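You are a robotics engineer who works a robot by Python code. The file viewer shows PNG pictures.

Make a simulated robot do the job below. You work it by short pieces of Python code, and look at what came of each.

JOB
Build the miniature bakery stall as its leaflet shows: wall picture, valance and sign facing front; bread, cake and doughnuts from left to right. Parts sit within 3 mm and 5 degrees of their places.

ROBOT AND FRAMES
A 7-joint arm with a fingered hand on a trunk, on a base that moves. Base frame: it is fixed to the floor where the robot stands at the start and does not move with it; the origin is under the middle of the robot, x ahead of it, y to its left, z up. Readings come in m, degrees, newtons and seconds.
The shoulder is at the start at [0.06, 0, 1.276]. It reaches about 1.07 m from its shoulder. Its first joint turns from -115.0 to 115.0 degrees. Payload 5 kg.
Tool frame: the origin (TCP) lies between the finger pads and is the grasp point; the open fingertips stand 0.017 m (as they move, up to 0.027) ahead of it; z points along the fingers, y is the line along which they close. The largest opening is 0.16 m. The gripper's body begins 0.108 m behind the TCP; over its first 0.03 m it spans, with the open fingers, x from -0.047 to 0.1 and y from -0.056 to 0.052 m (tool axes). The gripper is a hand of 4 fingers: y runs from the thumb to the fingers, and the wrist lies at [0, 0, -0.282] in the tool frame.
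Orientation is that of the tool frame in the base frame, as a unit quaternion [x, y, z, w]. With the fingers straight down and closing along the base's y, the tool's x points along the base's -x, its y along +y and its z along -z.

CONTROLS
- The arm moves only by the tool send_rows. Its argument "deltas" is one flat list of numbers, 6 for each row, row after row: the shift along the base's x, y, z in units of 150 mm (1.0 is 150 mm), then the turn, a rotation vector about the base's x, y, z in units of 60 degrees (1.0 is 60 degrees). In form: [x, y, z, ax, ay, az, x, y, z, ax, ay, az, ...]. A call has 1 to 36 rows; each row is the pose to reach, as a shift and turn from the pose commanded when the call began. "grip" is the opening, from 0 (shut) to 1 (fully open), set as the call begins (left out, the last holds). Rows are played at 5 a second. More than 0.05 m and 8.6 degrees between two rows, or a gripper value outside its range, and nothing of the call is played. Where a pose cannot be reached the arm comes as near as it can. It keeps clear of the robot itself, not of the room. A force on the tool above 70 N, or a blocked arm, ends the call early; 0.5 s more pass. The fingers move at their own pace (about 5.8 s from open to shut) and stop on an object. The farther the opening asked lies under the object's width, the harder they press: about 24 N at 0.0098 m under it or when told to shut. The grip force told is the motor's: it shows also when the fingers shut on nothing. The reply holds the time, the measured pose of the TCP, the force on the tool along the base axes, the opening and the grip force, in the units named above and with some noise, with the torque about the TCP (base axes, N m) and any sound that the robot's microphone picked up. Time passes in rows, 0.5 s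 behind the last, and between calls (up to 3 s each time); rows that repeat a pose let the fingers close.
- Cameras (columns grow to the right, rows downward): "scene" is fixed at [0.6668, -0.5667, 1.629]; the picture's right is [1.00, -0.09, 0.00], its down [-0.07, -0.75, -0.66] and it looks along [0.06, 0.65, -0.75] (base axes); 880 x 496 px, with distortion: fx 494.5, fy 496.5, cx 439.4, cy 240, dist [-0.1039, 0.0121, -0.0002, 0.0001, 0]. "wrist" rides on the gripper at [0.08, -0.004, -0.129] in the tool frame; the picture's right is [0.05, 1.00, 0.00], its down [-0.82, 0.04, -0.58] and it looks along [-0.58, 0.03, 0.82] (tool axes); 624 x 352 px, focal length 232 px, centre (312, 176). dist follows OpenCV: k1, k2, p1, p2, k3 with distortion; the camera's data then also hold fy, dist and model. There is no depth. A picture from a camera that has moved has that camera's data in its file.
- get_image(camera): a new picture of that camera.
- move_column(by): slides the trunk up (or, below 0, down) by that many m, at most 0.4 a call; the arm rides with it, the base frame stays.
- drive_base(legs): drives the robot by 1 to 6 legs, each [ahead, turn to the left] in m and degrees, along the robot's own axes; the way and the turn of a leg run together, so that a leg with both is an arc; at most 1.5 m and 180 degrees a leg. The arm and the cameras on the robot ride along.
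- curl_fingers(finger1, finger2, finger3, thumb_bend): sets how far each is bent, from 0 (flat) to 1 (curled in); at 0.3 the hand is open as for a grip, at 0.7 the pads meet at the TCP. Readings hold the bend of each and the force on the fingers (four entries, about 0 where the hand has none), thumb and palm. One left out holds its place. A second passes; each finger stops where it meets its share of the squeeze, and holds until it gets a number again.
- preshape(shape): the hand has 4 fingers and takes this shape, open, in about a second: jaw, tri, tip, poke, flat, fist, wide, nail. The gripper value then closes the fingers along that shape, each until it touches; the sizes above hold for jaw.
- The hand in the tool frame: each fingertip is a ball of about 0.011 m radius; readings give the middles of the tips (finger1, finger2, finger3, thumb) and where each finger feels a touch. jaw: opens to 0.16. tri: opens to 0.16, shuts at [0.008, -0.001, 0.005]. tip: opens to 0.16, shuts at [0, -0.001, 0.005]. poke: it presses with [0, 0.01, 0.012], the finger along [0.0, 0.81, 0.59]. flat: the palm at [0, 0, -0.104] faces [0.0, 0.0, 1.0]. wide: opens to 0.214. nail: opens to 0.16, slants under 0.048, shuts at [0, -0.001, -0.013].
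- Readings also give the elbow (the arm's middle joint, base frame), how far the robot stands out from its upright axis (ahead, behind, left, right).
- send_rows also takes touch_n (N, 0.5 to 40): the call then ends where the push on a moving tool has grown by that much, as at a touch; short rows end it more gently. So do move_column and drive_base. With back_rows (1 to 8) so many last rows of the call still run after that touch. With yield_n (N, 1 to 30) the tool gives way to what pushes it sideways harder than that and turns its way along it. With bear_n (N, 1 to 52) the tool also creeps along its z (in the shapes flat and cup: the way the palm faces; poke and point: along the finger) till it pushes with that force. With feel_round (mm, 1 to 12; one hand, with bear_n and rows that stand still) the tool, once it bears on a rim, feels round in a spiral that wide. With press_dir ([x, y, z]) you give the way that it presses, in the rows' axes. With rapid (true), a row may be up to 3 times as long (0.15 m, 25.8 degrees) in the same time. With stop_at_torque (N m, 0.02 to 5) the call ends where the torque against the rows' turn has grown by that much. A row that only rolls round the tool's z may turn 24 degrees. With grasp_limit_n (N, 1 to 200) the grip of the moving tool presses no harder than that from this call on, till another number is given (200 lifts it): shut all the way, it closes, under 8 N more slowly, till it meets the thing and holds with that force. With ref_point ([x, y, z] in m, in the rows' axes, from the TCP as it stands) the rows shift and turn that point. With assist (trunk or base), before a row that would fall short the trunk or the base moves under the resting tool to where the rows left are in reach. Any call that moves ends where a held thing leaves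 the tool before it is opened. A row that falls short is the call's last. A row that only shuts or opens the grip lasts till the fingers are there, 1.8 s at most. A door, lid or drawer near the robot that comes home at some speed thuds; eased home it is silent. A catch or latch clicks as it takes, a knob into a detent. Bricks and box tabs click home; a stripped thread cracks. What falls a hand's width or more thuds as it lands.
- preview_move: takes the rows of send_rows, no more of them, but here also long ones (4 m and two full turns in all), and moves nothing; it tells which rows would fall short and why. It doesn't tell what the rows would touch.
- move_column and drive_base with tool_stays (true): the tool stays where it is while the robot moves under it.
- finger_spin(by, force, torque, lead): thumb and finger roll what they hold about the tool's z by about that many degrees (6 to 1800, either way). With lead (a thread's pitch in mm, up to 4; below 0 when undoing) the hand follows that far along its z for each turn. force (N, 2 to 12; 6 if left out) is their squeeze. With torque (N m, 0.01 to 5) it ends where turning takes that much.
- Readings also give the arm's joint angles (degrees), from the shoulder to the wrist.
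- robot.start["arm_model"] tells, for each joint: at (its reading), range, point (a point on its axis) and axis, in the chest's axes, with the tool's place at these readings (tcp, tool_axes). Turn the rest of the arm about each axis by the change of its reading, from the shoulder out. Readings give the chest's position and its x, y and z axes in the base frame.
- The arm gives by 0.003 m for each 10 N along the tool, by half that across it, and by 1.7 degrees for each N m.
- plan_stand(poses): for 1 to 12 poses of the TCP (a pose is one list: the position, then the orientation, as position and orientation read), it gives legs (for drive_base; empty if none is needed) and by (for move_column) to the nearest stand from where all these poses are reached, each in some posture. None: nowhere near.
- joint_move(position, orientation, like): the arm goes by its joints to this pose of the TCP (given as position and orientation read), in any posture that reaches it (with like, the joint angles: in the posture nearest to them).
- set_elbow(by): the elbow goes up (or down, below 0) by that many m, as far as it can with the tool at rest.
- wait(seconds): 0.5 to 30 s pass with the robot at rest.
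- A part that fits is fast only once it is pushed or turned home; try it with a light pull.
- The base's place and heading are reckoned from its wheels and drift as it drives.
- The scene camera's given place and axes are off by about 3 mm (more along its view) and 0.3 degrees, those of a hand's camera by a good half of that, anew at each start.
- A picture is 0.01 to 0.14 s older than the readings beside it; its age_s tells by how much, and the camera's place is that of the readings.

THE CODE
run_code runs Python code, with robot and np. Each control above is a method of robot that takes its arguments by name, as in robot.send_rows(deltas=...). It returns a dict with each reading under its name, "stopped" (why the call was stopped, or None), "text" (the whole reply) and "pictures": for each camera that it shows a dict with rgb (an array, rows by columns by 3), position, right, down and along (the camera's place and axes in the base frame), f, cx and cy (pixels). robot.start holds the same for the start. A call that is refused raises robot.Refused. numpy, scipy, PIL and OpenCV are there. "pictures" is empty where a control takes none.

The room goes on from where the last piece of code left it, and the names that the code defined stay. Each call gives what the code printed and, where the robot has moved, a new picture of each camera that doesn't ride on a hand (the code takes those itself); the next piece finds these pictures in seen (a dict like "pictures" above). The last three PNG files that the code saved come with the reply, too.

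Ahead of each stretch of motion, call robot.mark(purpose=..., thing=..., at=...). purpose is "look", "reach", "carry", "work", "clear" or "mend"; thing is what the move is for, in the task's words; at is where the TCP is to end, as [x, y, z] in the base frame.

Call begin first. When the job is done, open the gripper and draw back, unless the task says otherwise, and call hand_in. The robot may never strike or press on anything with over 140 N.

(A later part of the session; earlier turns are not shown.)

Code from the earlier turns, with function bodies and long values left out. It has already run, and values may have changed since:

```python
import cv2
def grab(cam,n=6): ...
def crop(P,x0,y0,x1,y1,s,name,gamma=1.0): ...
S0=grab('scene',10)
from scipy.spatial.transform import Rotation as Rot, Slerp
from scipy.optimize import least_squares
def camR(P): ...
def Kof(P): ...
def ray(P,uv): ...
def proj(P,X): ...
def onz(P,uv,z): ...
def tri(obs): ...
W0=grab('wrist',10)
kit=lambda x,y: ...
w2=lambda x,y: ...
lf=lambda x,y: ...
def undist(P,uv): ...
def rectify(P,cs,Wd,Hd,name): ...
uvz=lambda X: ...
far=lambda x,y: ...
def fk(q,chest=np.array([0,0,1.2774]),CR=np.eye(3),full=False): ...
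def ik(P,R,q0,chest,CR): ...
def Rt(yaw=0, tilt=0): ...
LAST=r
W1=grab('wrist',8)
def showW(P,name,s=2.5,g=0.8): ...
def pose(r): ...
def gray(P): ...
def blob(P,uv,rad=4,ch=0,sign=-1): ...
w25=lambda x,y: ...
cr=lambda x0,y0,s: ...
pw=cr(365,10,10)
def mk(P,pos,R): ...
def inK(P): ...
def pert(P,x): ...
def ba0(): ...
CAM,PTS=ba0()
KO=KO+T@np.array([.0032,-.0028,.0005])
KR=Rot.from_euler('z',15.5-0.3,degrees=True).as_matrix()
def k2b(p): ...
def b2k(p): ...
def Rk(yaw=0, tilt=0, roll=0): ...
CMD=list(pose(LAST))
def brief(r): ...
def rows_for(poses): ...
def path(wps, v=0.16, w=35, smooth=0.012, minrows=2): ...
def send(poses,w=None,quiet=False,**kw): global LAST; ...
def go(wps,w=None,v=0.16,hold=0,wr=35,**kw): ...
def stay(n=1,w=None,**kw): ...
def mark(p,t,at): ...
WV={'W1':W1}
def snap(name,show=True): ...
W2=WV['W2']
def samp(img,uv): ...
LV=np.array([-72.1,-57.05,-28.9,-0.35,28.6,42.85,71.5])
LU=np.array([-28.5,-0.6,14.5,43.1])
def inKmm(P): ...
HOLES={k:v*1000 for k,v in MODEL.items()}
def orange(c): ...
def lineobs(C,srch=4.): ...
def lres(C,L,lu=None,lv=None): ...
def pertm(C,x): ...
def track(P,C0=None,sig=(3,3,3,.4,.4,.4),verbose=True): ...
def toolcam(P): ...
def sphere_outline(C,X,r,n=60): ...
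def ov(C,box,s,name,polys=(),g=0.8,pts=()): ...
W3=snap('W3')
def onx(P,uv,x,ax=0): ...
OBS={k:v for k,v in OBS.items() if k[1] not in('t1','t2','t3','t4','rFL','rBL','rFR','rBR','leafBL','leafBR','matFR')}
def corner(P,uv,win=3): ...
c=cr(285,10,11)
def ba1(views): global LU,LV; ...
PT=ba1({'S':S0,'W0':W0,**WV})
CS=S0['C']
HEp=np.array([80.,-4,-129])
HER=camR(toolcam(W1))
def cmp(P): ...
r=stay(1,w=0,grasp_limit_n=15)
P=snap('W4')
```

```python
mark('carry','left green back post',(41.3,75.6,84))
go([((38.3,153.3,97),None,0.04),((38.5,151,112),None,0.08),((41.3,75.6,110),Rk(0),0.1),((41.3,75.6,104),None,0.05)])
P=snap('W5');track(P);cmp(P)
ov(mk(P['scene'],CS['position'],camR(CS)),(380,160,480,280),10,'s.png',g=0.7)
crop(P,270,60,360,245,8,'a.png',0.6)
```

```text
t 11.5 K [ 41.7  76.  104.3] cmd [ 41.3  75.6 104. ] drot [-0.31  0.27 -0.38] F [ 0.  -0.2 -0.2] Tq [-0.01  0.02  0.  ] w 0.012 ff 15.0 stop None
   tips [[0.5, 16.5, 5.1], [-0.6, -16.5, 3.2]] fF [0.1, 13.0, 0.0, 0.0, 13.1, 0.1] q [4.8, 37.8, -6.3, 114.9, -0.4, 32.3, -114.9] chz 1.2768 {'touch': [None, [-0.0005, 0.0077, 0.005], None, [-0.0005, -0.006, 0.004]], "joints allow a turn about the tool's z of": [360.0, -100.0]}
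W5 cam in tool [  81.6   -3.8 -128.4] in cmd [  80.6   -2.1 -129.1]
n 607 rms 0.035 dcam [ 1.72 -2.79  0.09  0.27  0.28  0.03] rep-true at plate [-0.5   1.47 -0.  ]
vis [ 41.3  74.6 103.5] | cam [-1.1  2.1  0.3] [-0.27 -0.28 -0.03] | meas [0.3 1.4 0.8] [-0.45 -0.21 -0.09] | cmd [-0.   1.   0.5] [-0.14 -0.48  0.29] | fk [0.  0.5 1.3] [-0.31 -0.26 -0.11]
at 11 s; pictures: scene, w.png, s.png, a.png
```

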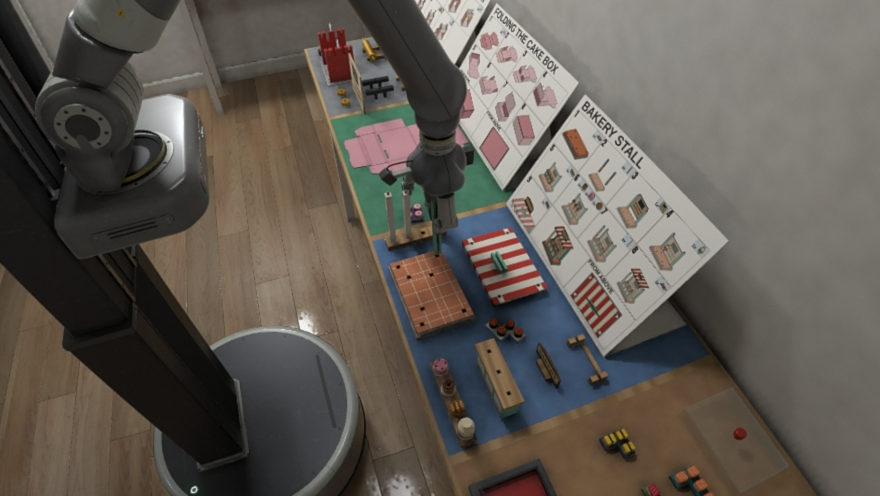

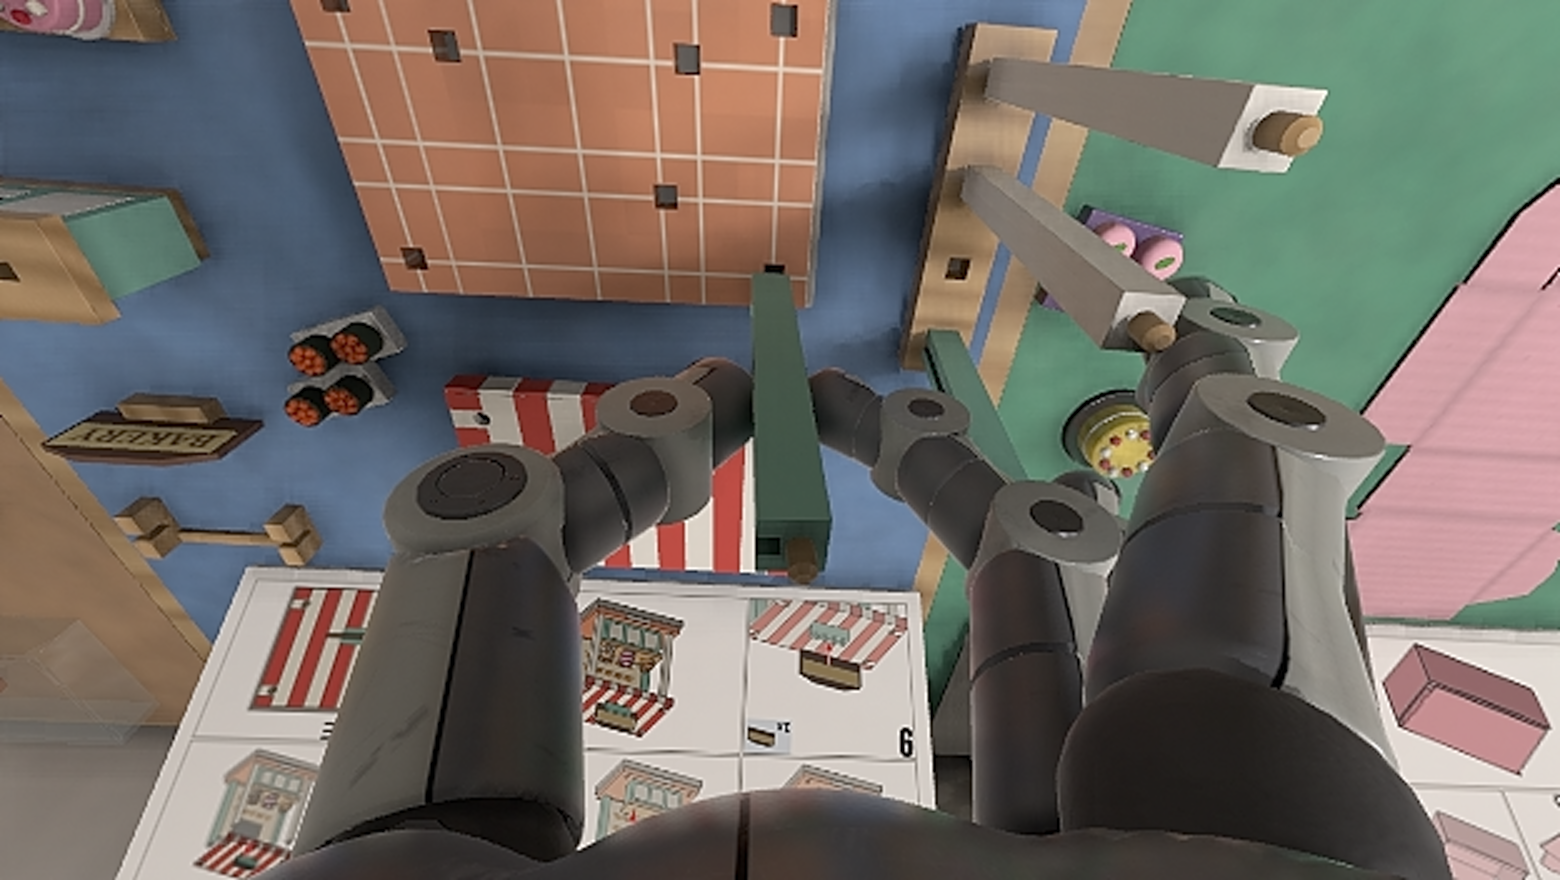

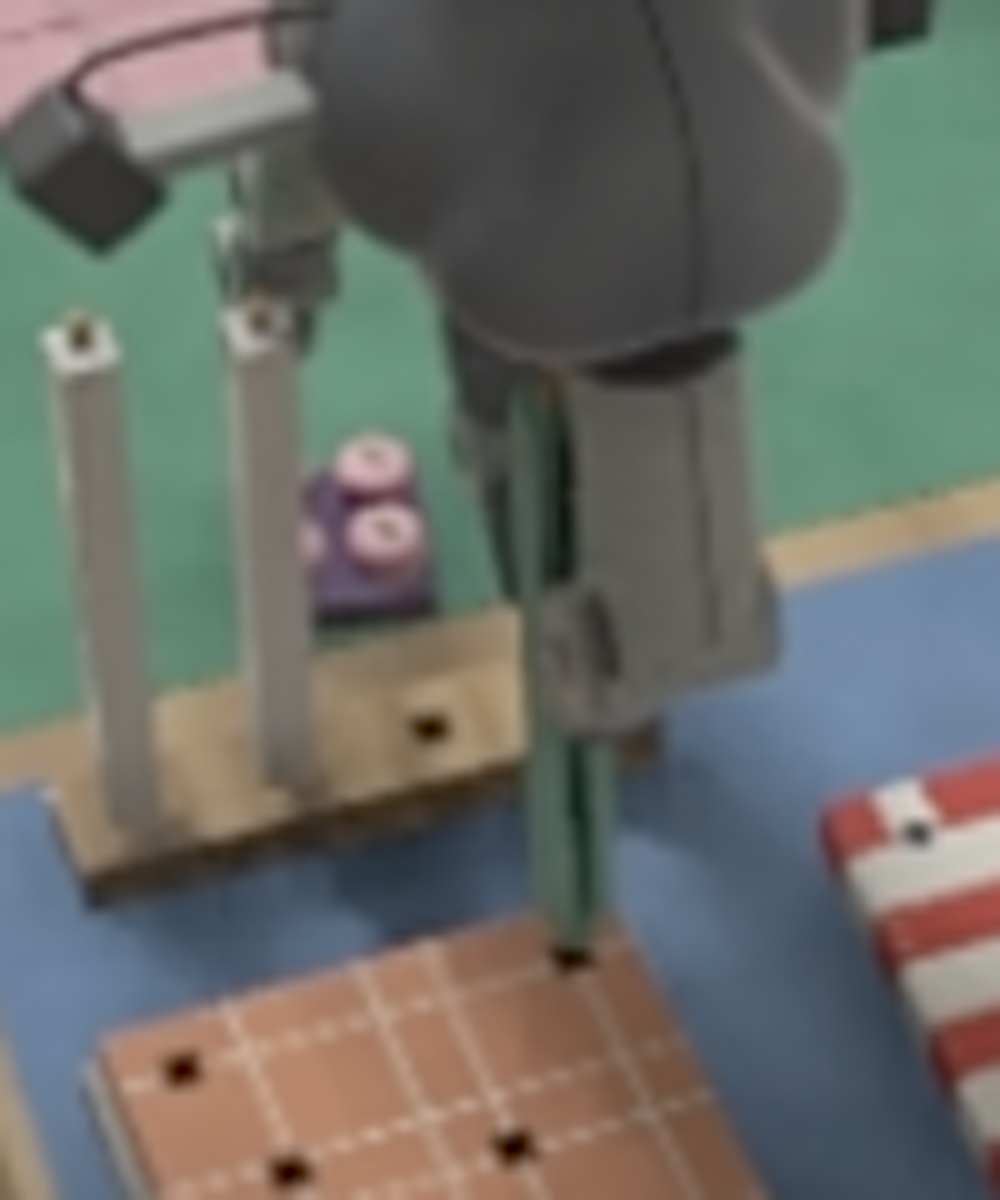

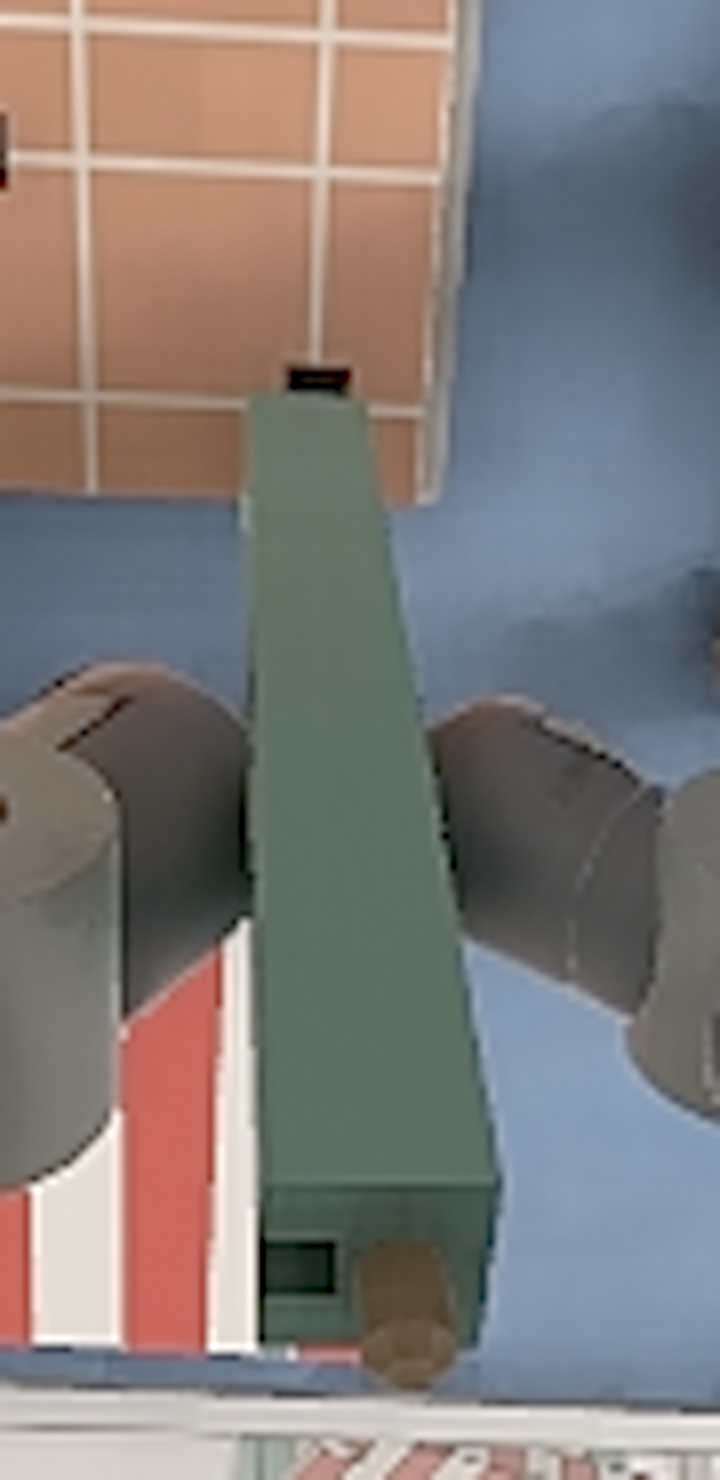

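```python
print(LAST['fingertips'],LAST['bend'],LAST['finger forces'])
def SC(P): return mk(P['scene'],CS['position'],camR(CS))
W5=WV['W5'];Sx=SC(W5)
print('rack hole',*tri([(W5['C'],blob(W5,w25(957,268),7)),(Sx,blob(Sx,cr(380,160,10)(429,727),3.5))]))
c=cr(285,10,11)
print('3 bottom FR',*tri([(W2['C'],c(277,503)),(W1['C'],pw(246,705))]))
print('3 bottom FL',*tri([(W2['C'],c(404,510)),(W1['C'],pw(331,708))]))
for k,uv in [('1FR',(1253,85)),('1BR',(1217,167)),('1FL',(1327,90)),('2FR',(1125,291)),('2BR',(1103,347)),('2FL',(1186,296))]:print(k,onz(W5['C'],w25(*uv),127),PT[k])
def tool(P):
    C=P['C'];Rtl=camR(C).T@HER;return C['position']-Rtl@HEp,Rtl
def fitpose(obs,x0,pri=None):
    # obs: (cam, model point, pixel); x0: pos(3)+rotvec deg(3) about a base rotation
    p0,Rb=x0
    def f(x):
        R=Rot.from_rotvec(np.radians(x[3:])).as_matrix()@Rb;p=p0+x[:3]
        r=[(proj(C,p+R@np.array(m,float))-uv)/.25 for C,m,uv in obs]
        if pri: r.append(np.atleast_1d(pri(p,R)))
        return np.concatenate(r)
    s=least_squares(f,np.zeros(6));x=s.x
    print('fit pos',(p0+x[:3]).round(2),'rot',x[3:].round(2),'rms px',(s.fun.std()*.25).round(2),'sd',np.sqrt(np.diag(np.linalg.pinv(s.jac.T@s.jac))).round(2))
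    return p0+x[:3],Rot.from_rotvec(np.radians(x[3:])).as_matrix()@Rb
c=cr(270,60,8)
for L in(130,132,134,136):
    fitpose([(W5['C'],m,c(*uv)) for m,uv in [((-7,-7,L),(262,1183)),((-7,7,L),(500,1187)),((7,-7,L),(259,1340)),((7,7,L),(478,1345)),((-7,-7,0),(249,393)),((-7,7,0),(364,397))]],(np.array([42,72,20.]),np.eye(3)))
```

```text
[[0.0289, 0.0979, 0.0039], [0.0005, 0.0165, 0.0051], [-0.0301, 0.0936, 0.0037], [-0.0006, -0.0165, 0.0032]] [0.24, 0.68, 0.27, 0.68] [0.1, 13.0, 0.0, 0.0, 13.1, 0.1]
rack hole [ 38.2562 148.7944  -7.8838] [array([ 0. , -0.3]), array([ 0.1, -0.1])]
3 bottom FR [ 32.2672 142.6088  -7.4238] [array([-0. ,  0.1]), array([ 0. , -0.1])]
3 bottom FL [ 32.3942 156.0455  -7.8446] [array([ 0. , -0.1]), array([-0.,  0.])]
1FR [-34.7934 144.967  127.    ] [-34.9456 145.0697 126.0857]
1BR [-23.0165 144.9261 127.    ] [-23.0665 144.8064 127.9006]
1FL [-34.6745 156.9346 127.    ] [-34.737  156.7925 127.0822]
2FR [ -1.16   137.7494 127.    ] [ -0.8037 144.2673 126.8855]
2BR [ 10.443  137.7993 127.    ] [ 10.9496 143.9459 126.8634]
2FL [ -0.7222 149.7206 127.    ] [ -0.9348 155.8602 127.7566]
fit pos [41.37 70.67 21.1 ] rot [-2.74  1.42 -0.44] rms px 0.25 sd [0.24 0.17 0.5  0.08 0.16 0.4 ]
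fit pos [42.12 70.67 18.94] rot [-2.7   1.14 -0.43] rms px 0.24 sd [0.25 0.17 0.51 0.08 0.16 0.4 ]
fit pos [42.85 70.67 16.78] rot [-2.66  0.87 -0.43] rms px 0.24 sd [0.25 0.18 0.51 0.08 0.16 0.4 ]
fit pos [43.59 70.67 14.63] rot [-2.63  0.6  -0.42] rms px 0.24 sd [0.25 0.18 0.51 0.08 0.16 0.4 ]
at 11 s; pictures: none, as the robot has not moved
```

```python
Rz=lambda a:Rot.from_euler('z',a,degrees=True).as_matrix()
LP=134.5
pp,Rp=fitpose([(W5['C'],m,c(*uv)) for m,uv in [((-7,-7,LP),(262,1183)),((-7,7,LP),(500,1187)),((7,-7,LP),(259,1340)),((7,7,LP),(478,1345)),((-7,-7,0),(249,393)),((-7,7,0),(364,397))]],(np.array([42,72,20.]),np.eye(3)),lambda p,R:(p[2]-17.5)/.2)
def inhand(P,pp,Rp):
    pt,Rtl=tool(P);return Rtl.T@(pp-pt),Rtl.T@Rp
def cmdfor(P,IH,p,R):
    # commanded pose that brings the held part to (p,R), from the command/vision pair of picture P
    pt,Rtl=tool(P);Rn=R@IH[1].T;pn=np.array(p,float)-Rn@IH[0]
    return b2k(P['cmd'][0])+pn-pt,Rn@Rtl.T@KR.T@P['cmd'][1]
IH=inhand(W5,pp,Rp);print(IH)
pc,Rc=cmdfor(W5,IH,(42,-72,18),Rz(180));print(pc)
mark('carry','right green back post',pc-[0,0,18])
wps=[((41.3,77,125),None,0.08),((41.3,70,160),None,0.12),((41,30,165),Rk(-30)),((41,-45,150),Rk(-120)),(pc+[0,0,12],Rc),(pc,None,0.06)]
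ps=path(wps,0.14,40);print(len(ps),robot.preview_move(deltas=rows_for(ps[:36]))['text'])
```

```text
fit pos [42.65 70.66 17.33] rot [-2.62  0.51 -0.43] rms px 0.28 sd [0.18 0.17 0.19 0.08 0.1  0.4 ]
(array([-2.0794, -4.1562, 86.1857]), array([[-1.    , -0.0026, -0.0005],
       [-0.0026,  0.9988,  0.0482],
       [ 0.0004,  0.0482, -0.9988]]))
[ 44.1048 -71.0016 104.7465]
29 every row is in reach
fingertips at the last pose, as now bent (base frame): [[0.822, -0.15, 0.947], [0.772, -0.079, 0.942], [0.764, -0.162, 0.947], [0.763, -0.048, 0.943]]
at 11 s; pictures: scene
```

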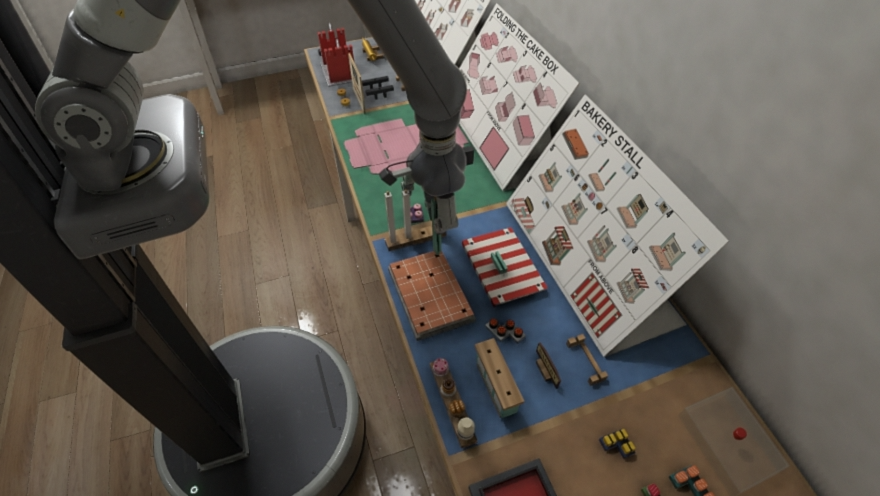

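```python
def rows_for(poses):
    out=[];prev=np.zeros(3)
    for p,R in poses:
        rv=np.degrees(Rot.from_matrix(R@CMD[1].T).as_rotvec());n=np.linalg.norm(rv)
        if n>90:
            alt=rv*(n-360)/n
            if np.linalg.norm(alt-prev)<np.linalg.norm(rv-prev): rv=alt
        prev=rv;out+=list((p-CMD[0])/.15)+list(rv/60)
    return [float(x) for x in out]
send(ps)
P=snap('W6');track(P);cmp(P);print(LAST['bend'])
ov(SC(P),(400,240,520,350),10,'s.png',g=0.7)
crop(P,270,60,360,245,8,'a.png',0.6)
```

```text
t 17.9 K [ 44.5 -72.6 105.1] cmd [ 44.1 -71.  104.7] drot [-0.19  0.09 -0.23] F [ 0.2 -0.1  0. ] Tq [-0.04  0.    0.03] w 0.012 ff 15.3 stop None
   tips [[0.5, 16.5, 5.1], [-0.6, -16.5, 3.2]] fF [0.1, 13.1, 0.0, 0.1, 13.2, 0.1] q [-13.7, 55.7, -50.1, 105.9, 41.6, 53.7, 9.6] chz 1.277 {'touch': [None, [-0.0002, 0.0082, 0.0042], None, [-0.0003, -0.006, 0.0035]], "joints allow a turn about the tool's z of": [190.0, -260.0]}
W6 cam in tool [  79.4   -4.8 -126.6] in cmd [  80.    -3.3 -126.8]
n 33 rms 0.531 dcam [ 7.87 -6.    3.5   0.25 -0.34  0.34] rep-true at plate [-7.85  4.91  0.  ]
vis [ 52.5 -78.1 105.7] | cam [-8.7  5.9 -3. ] [-0.25  0.34 -0.34] | meas [-8.   5.5 -0.6] [-0.22  0.32 -0.45] | cmd [-8.4  7.1 -1. ] [-0.04  0.23 -0.22] | fk [-7.1  5.2 -0.3] [-0.2   0.24 -0.3 ]
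[0.24, 0.68, 0.27, 0.68]
at 18 s; pictures: scene, w.png, s.png, a.png
```

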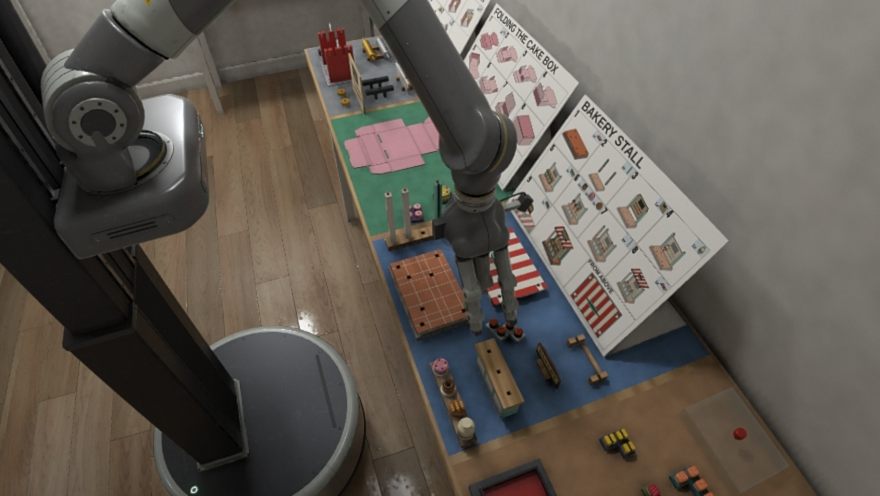

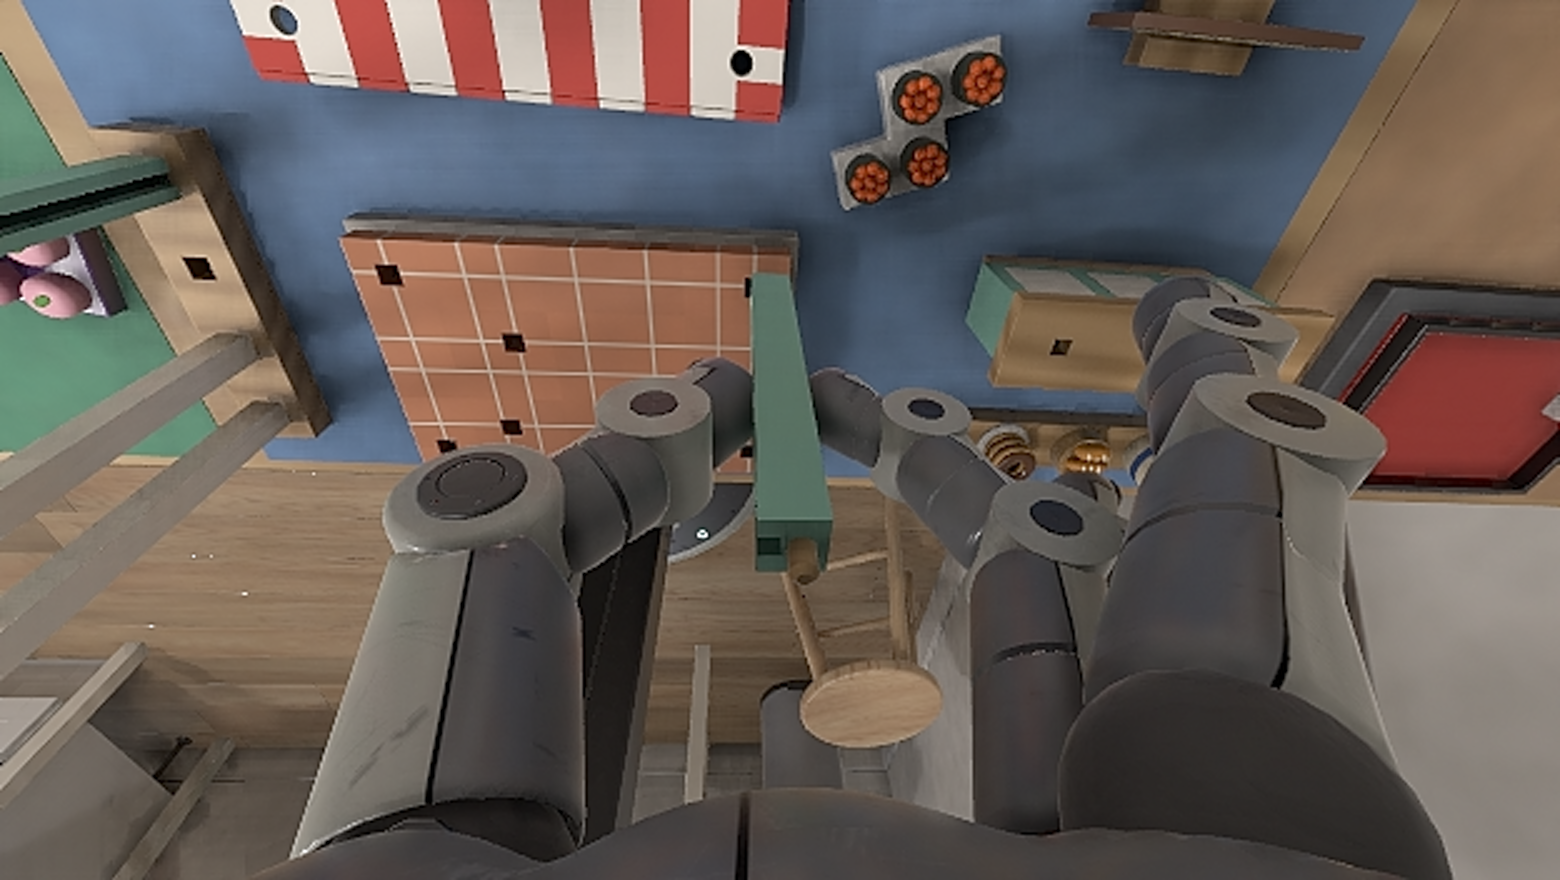

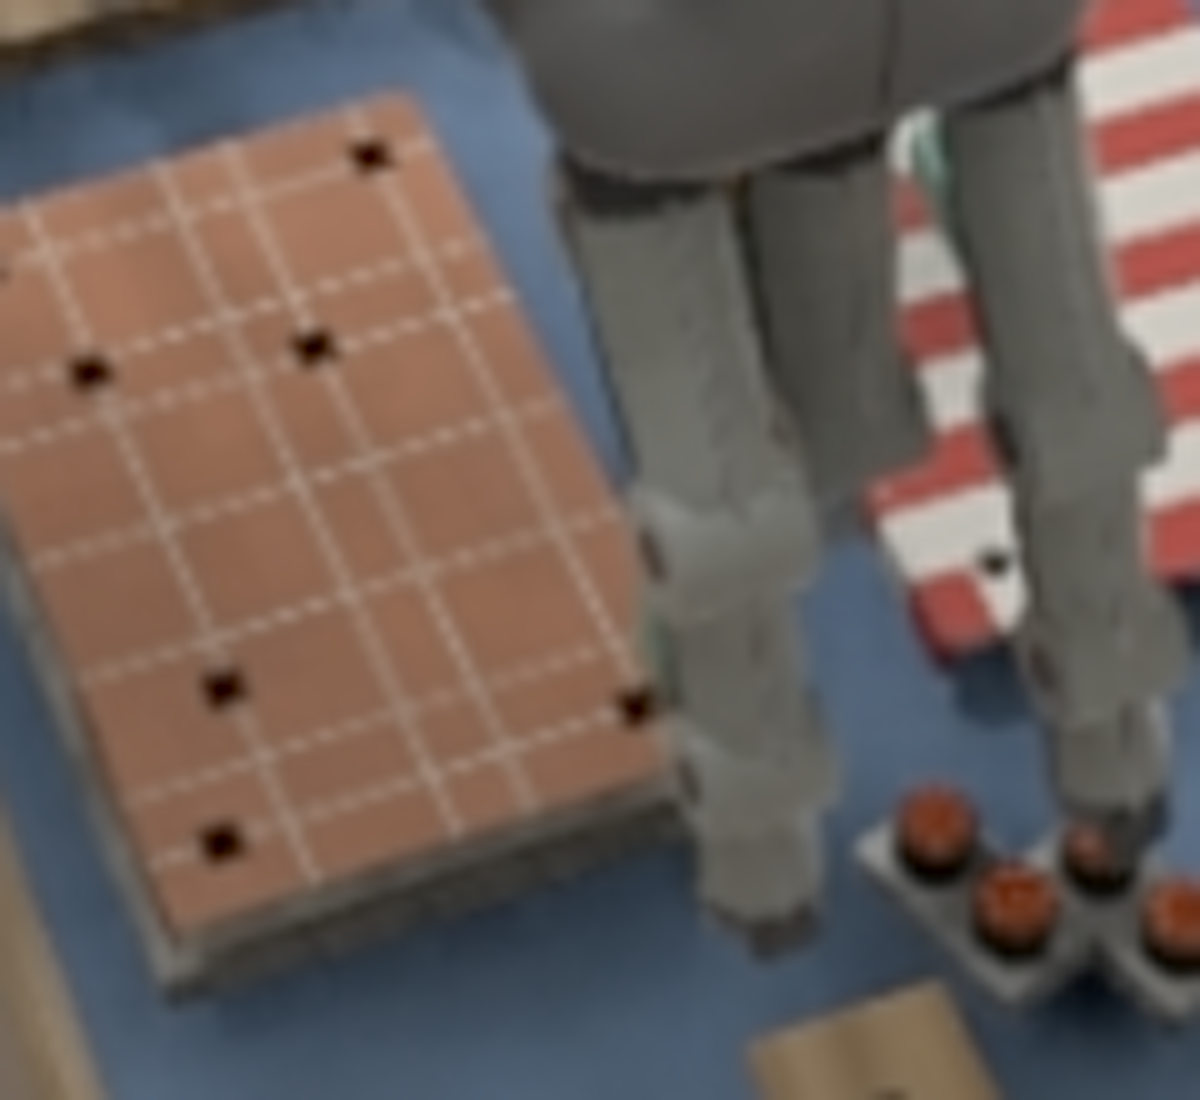

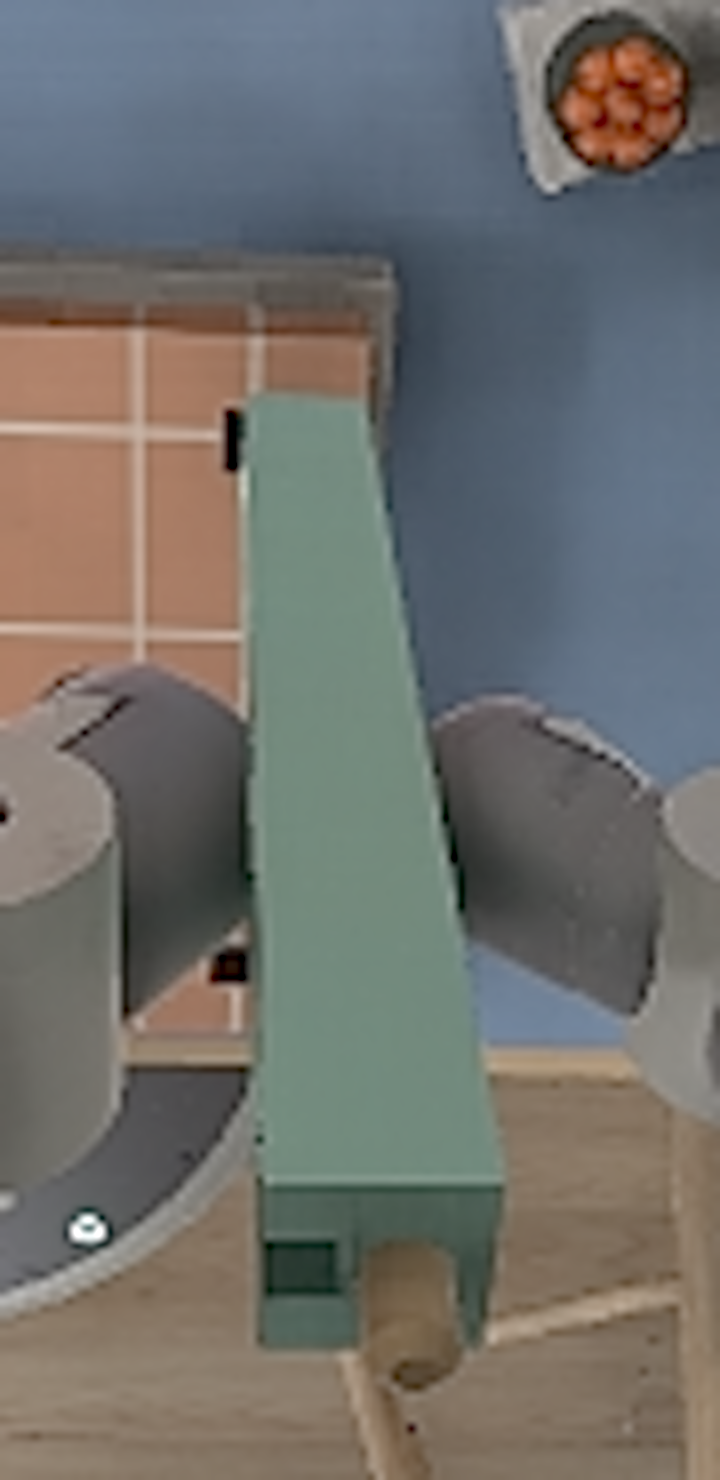

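```python
def orange(c): return (c[...,0]>1.22*c[...,1])&(c[...,0]<2.1*c[...,1])&(c[...,1]>1.03*c[...,2])&(c[...,0]>40)
W6=WV['W6'];track(W6,W6['C']);track(W6,W6['C']);cmp(W6)
for k in('BL','sack','cL'):print(k,onz(W6['C'],blob(W6,proj(W6['C'],HOLES[k]),8),0))
for k in('rFL','rFR','c1'):print(k,onz(W6['C'],blob(W6,proj(W6['C'],PT[k]),7),PT[k][2]),PT[k])
def est(P,src):
    st=P['st']
    if src=='meas': return pose(st)
    if src=='cmd': return P['cmd']
    if src=='fk': return fk(st['joint angles'],np.array(st['chest position']),Rot.from_matrix(np.array(st['chest axes']).T).as_matrix())
    if src=='cam':
        R=camR(P).T@HER0;return P['position']-R@HEp0/1000,R
HER0=HER.copy();HEp0=np.array([80.6,-3.9,-128.2])
def handeye(src,names=None,apply=False):
    global KO,KR,HEp,HER
    Ps=[WV[n] for n in (names or WV) if len(WV[n].get('L',[]))>150]
    rv=lambda x:Rot.from_rotvec(np.radians(x)).as_matrix()
    def un(x): return KO+x[:3]/1000,rv(x[3:6])@KR,HEp+x[6:9],HER@rv(x[9:12])
    def f(x):
        ko,kr,hp,hr=un(x);r=[]
        for P in Ps:
            C=P['C'];Rtl=camR(C).T@hr;pt=C['position']-Rtl@hp;p,R=est(P,src)
            r.append(np.r_[(kr.T@(p-ko)*1000-pt)/.6,np.degrees(Rot.from_matrix(kr.T@R@Rtl.T).as_rotvec())/.12])
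        r.append(np.r_[(hp-HEp0)/3,np.degrees(Rot.from_matrix(HER0.T@hr).as_rotvec())/.4]);return np.concatenate(r)
    s=least_squares(f,np.zeros(12));print(src,s.x.round(2));print((s.fun.reshape(-1,6)[:-1]*[.6,.6,.6,.12,.12,.12]).round(2))
    if apply: KO,KR,HEp,HER=un(s.x)
for s_ in('meas','cmd','fk','cam'):handeye(s_)
```

```text
n 442 rms 0.101 dcam [-1.64  1.51 -2.21 -0.46  0.08 -0.27] rep-true at plate [ 0.2   0.86 -0.  ]
n 442 rms 0.101 dcam [ 0.03  0.05  0.01 -0.01  0.    0.  ] rep-true at plate [0. 0. 0.]
vis [ 50.6 -77.2 103.7] | cam [-6.8  5.  -1. ] [ 0.23  0.25 -0.07] | meas [-6.1  4.6  1.4] [ 0.25  0.23 -0.19] | cmd [-6.5  6.2  1. ] [0.44 0.14 0.04] | fk [-5.2  4.4  1.7] [ 0.27  0.15 -0.04]
BL [42.1264 71.8448  0.    ]
sack [14.0781 29.8643  0.    ]
cL [-29.9166  39.8941   0.    ]
rFL [123.216  78.731  -2.177] [123.1095  78.7096  -2.177 ]
rFR [119.9152 -65.3207  -1.9961] [119.5448 -65.0854  -1.9961]
c1 [  38.8527 -186.6881   39.9355] [  38.713  -186.3064   39.9355]
meas [-3.72  1.97 -0.15 -0.06 -0.02  0.    2.54  0.91  0.78  0.24 -0.22  0.07]
[[-0.12  0.55 -0.13 -0.02 -0.02  0.04]
 [-0.25  0.21 -0.18  0.09 -0.04 -0.03]
 [ 0.01 -0.33 -0.1   0.02  0.03  0.06]
 [ 0.   -0.45  0.07  0.11  0.02  0.06]
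 [ 0.39  0.   -0.07 -0.15  0.01 -0.02]
 [-0.03  0.02  0.41  0.07  0.02 -0.11]]
cmd [-3.9   3.59 -0.59  0.17 -0.13 -0.03  2.63  1.47  0.82  0.27 -0.3  -0.13]
[[ 0.05  0.13 -0.01 -0.17  0.23 -0.12]
 [ 0.73  0.02  0.7   0.12 -0.06 -0.08]
 [-0.32  0.74 -0.43  0.04 -0.1   0.03]
 [-0.19  0.38 -0.27  0.02 -0.09  0.03]
 [-0.23 -1.32 -0.45  0.   -0.01  0.19]
 [-0.04  0.04  0.47  0.03 -0.   -0.04]]
fk [-2.7   1.83  0.41  0.   -0.07 -0.03  2.38  1.15  0.81  0.27 -0.22  0.04]
[[ 0.37 -0.08 -0.16 -0.09 -0.01  0.01]
 [ 0.05  0.3   0.04  0.09 -0.    0.01]
 [ 0.6   0.03  0.23 -0.01 -0.07  0.03]
 [-0.35 -0.13 -0.06  0.01  0.03 -0.06]
 [-0.63 -0.15 -0.2  -0.02  0.03 -0.05]
 [-0.04  0.03  0.15  0.01 -0.01  0.05]]
cam [-4.7   2.61 -0.53  0.05 -0.02 -0.15  2.74  1.19  0.84  0.24 -0.24 -0.09]
[[ 0.14 -0.51  0.4  -0.12  0.04  0.04]
 [-1.1  -0.48  0.54  0.05  0.    0.02]
 [ 0.54  0.48 -0.32  0.01 -0.   -0.04]
 [ 0.51  0.39 -0.25  0.04 -0.   -0.04]
 [-0.04  0.12  0.38 -0.07 -0.01  0.03]
 [-0.05 -0.   -0.74 -0.06  0.04  0.  ]]
at 18 s; pictures: none, as the robot has not moved
```

```python
handeye('meas',apply=True)
HE_D=(HEp-HEp0,HER0.T@HER)
def camfrom(P,src='meas'):
    p,R=est(P,src);Rt_=KR.T@R;return mk(P,b2k(p)+Rt_@HEp,HER@Rt_.T)
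def loc(P,sync=True):
    a,b=camfrom(P,'meas'),camfrom(P,'fk')
    C0=mk(P,(a['position']+b['position']-[.9,-.4,.5])/2,(camR(a)+camR(b))/2)
    track(P,C0,sig=(.8,.8,.6,.12,.12,.12));cmp(P)
    if sync: resync(P)
def resync(P):
    pt,Rtl=tool(P);CMD[0]=k2b(pt);CMD[1]=KR@Rtl
def box(lo_,hi_):
    E=[];lo_=np.array(lo_,float);hi_=np.array(hi_,float)
    for ax in range(3):
        o=[a for a in range(3) if a!=ax]
        for i in(0,1):
            for j in(0,1):
                a=lo_.copy();a[o[0]]=(lo_,hi_)[i][o[0]];a[o[1]]=(lo_,hi_)[j][o[1]];b=a.copy();b[ax]=hi_[ax];E.append(np.array([a,b]))
    return E
def tfm(E,p,R): return [e@R.T+p for e in E]
def circ(c,r,n=48):
    t=np.linspace(0,2*np.pi,n);return np.array(c,float)+r*np.c_[np.cos(t),np.sin(t),0*t]
GP=box((-7,-7,0),(7,7,LP))
Sx=SC(W5)
ov(Sx,(420,215,455,262),26,'s.png',tfm(GP+[circ((0,0,-8),3)],pp,Rp),g=0.7)
ov(W5['C'],(295,200,340,240),24,'a.png',tfm(GP+[circ((0,1.5,LP),3),circ((0,1.5,LP+6),3),circ((0,1.5,LP+8),1.5)],pp,Rp),g=0.5)
IH=inhand(W5,pp,Rp);print(IH, 'post axis at tip height',IH[0]+IH[1]@[0,0,82])
pt,Rtl=tool(W6);print(pt+Rtl@IH[0],np.degrees(Rot.from_matrix(Rtl@IH[1]@Rz(180)).as_rotvec()))
ov(W6['C'],(0,40,140,200),8,'b.png',g=0.7)
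```

```text
meas [-3.72  1.97 -0.15 -0.06 -0.02  0.    2.54  0.91  0.78  0.24 -0.22  0.07]
[[-0.12  0.55 -0.13 -0.02 -0.02  0.04]
 [-0.25  0.21 -0.18  0.09 -0.04 -0.03]
 [ 0.01 -0.33 -0.1   0.02  0.03  0.06]
 [ 0.   -0.45  0.07  0.11  0.02  0.06]
 [ 0.39  0.   -0.07 -0.15  0.01 -0.02]
 [-0.03  0.02  0.41  0.07  0.02 -0.11]]
(array([ 1.2796, -2.2389, 87.2767]), array([[-1.    , -0.0012, -0.0042],
       [-0.0014,  0.999 ,  0.044 ],
       [ 0.0042,  0.044 , -0.999 ]])) post axis at tip height [0.9322 1.3697 5.3569]
[ 47.9725 -77.6728  17.4703] [-0.2972  0.3547  0.2279]
at 18 s; pictures: s.png, a.png, b.png
```

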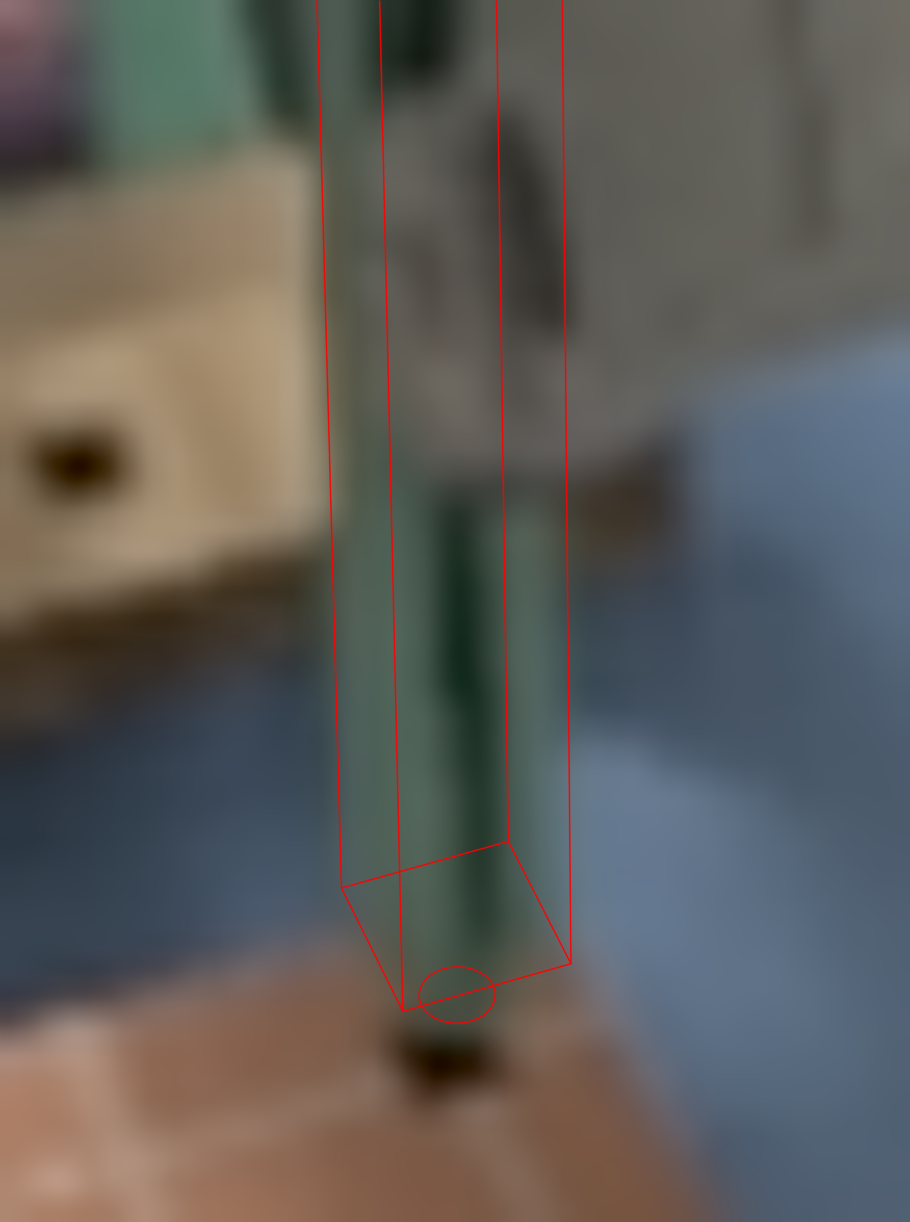

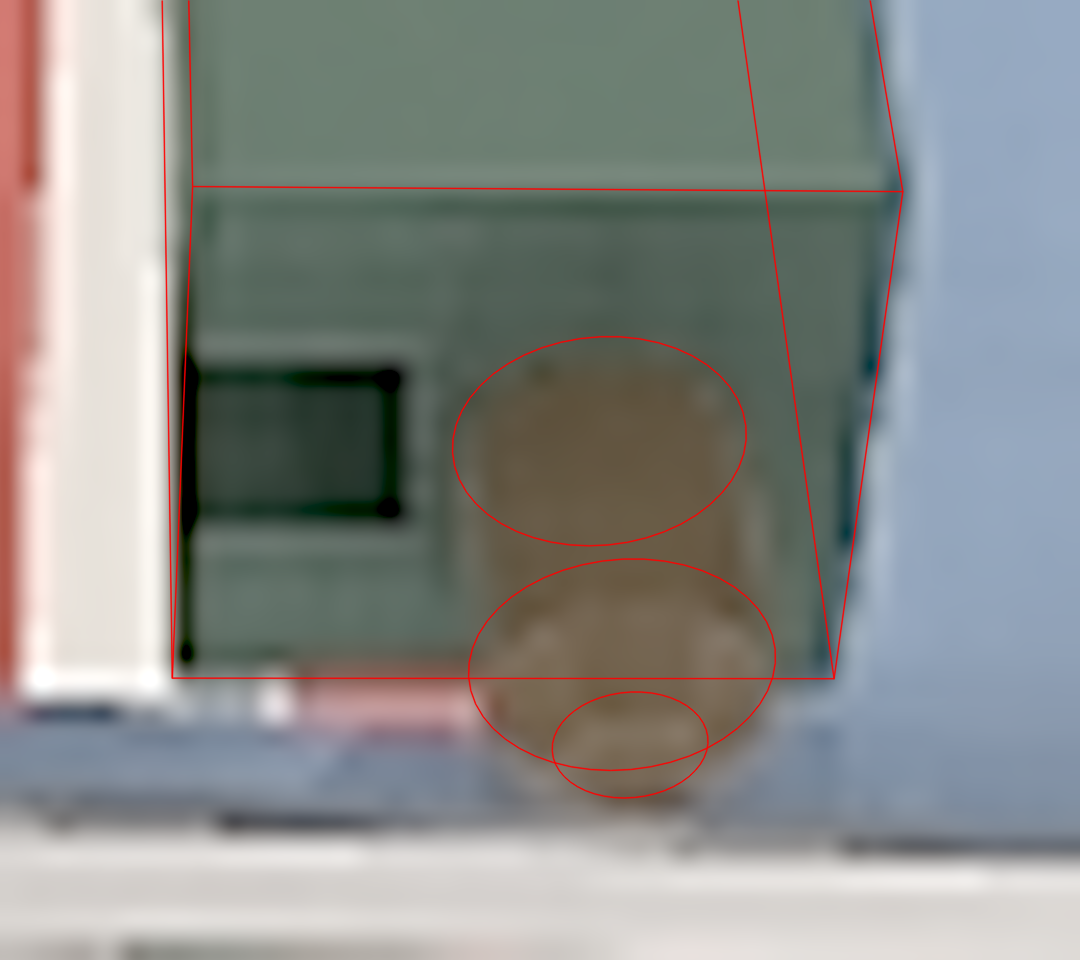

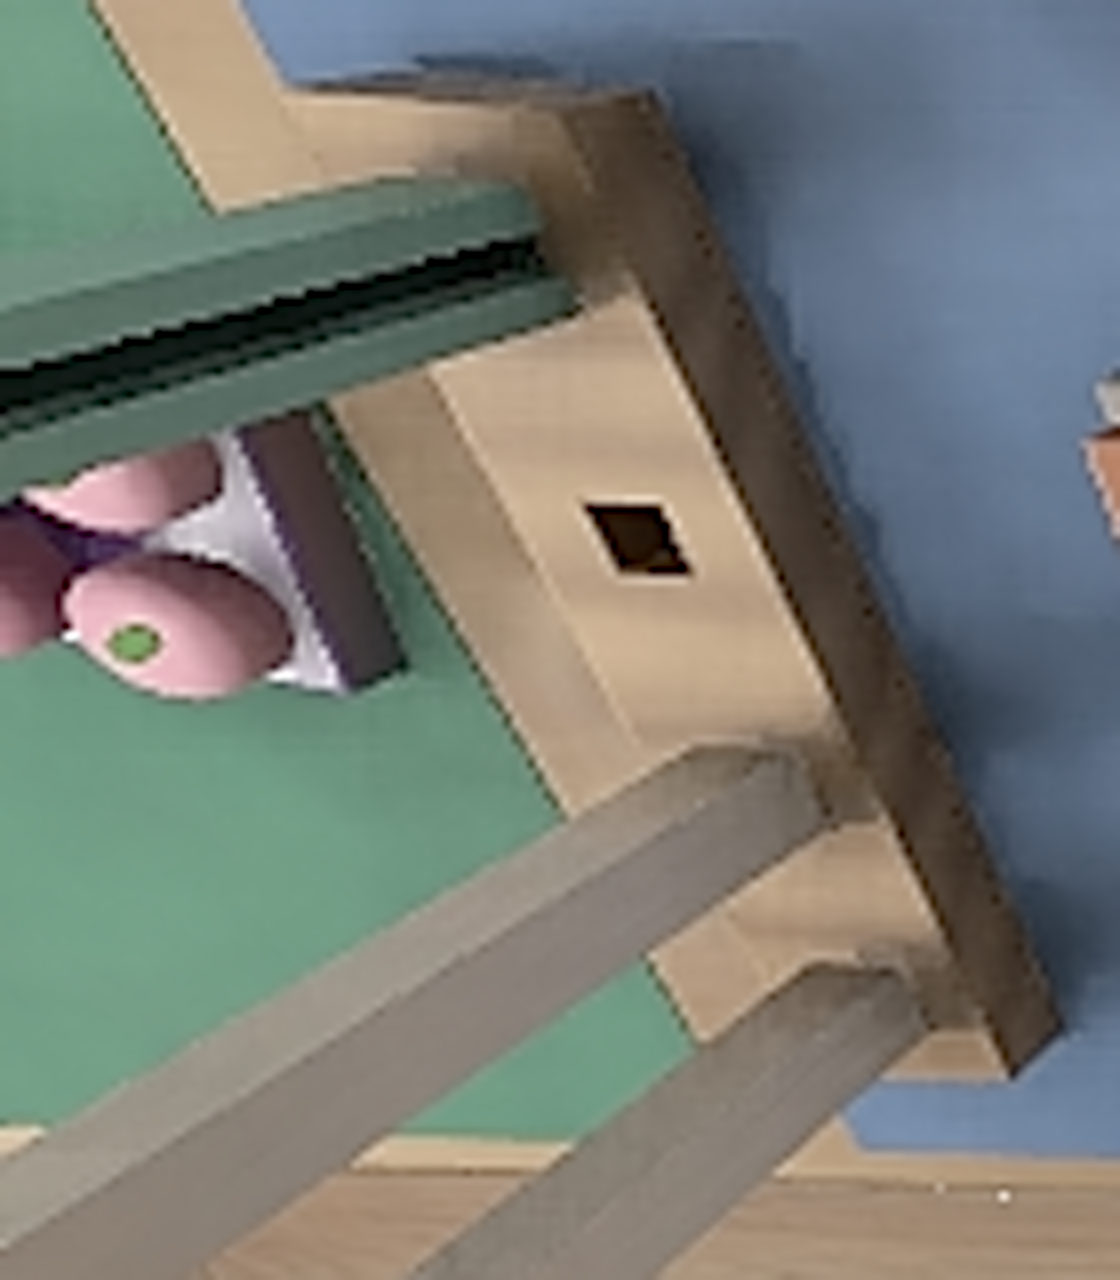

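```python
resync(W6)
def toolfor(IH,p,R):
    Rn=R@IH[1].T;return np.array(p,float)-Rn@IH[0],Rn
def held(P,IH,R0_=np.eye(3)):
    pt,Rtl=tool(P);p,R=pt+Rtl@IH[0],Rtl@IH[1];print('held at',p.round(2),np.degrees(Rot.from_matrix(R@R0_.T).as_rotvec()).round(2));return p,R
go([toolfor(IH,(42,-72,12),Rz(180))],v=0.04)
P=snap('W7',False);loc(P,False);p_,R_=held(P,IH,Rz(180))
ov(P['C'],(280,90,350,245),9,'a.png',tfm(GP,p_,R_),g=0.6)
```

```text
t 18.8 K [ 41.  -68.5  99. ] cmd [ 41.1 -70.4  99.3] drot [0.33 0.18 0.12] F [ 0.6  0.4 -0.3] Tq [-0.02  0.01  0.03] w 0.0114 ff 15.3 stop None
   tips [[0.0, 14.3, 5.1], [0.3, -15.8, 4.7]] fF [0.0, 13.0, 0.0, 0.1, 12.9, 0.1] q [-13.7, 55.3, -49.3, 107.5, 43.0, 52.5, 8.8] chz 1.277 {'touch': [None, [0.0, 0.0079, 0.0045], None, [-0.0002, -0.0062, 0.0037]], "joints allow a turn about the tool's z of": [190.0, -260.0]}
W7 cam in tool [  78.2   -3.3 -128.4] in cmd [  78.5   -4.7 -128. ]
n 455 rms 0.08 dcam [-0.27 -0.52  0.06 -0.08 -0.05  0.02] rep-true at plate [0.02 0.94 0.  ]
vis [ 40.6 -69.5  99. ] | cam [-4.2  1.6  0.4] [ 0.24  0.22 -0.08] | meas [ 0.4  0.9 -0. ] [ 0.08  0.07 -0.05] | cmd [ 0.5 -0.9  0.3] [-0.25 -0.11 -0.17] | fk [0.8 0.1 0.5] [0.09 0.03 0.02]
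held at [ 41.31 -70.68  11.7 ] [0.25 0.11 0.17]
at 19 s; pictures: scene, a.png
```

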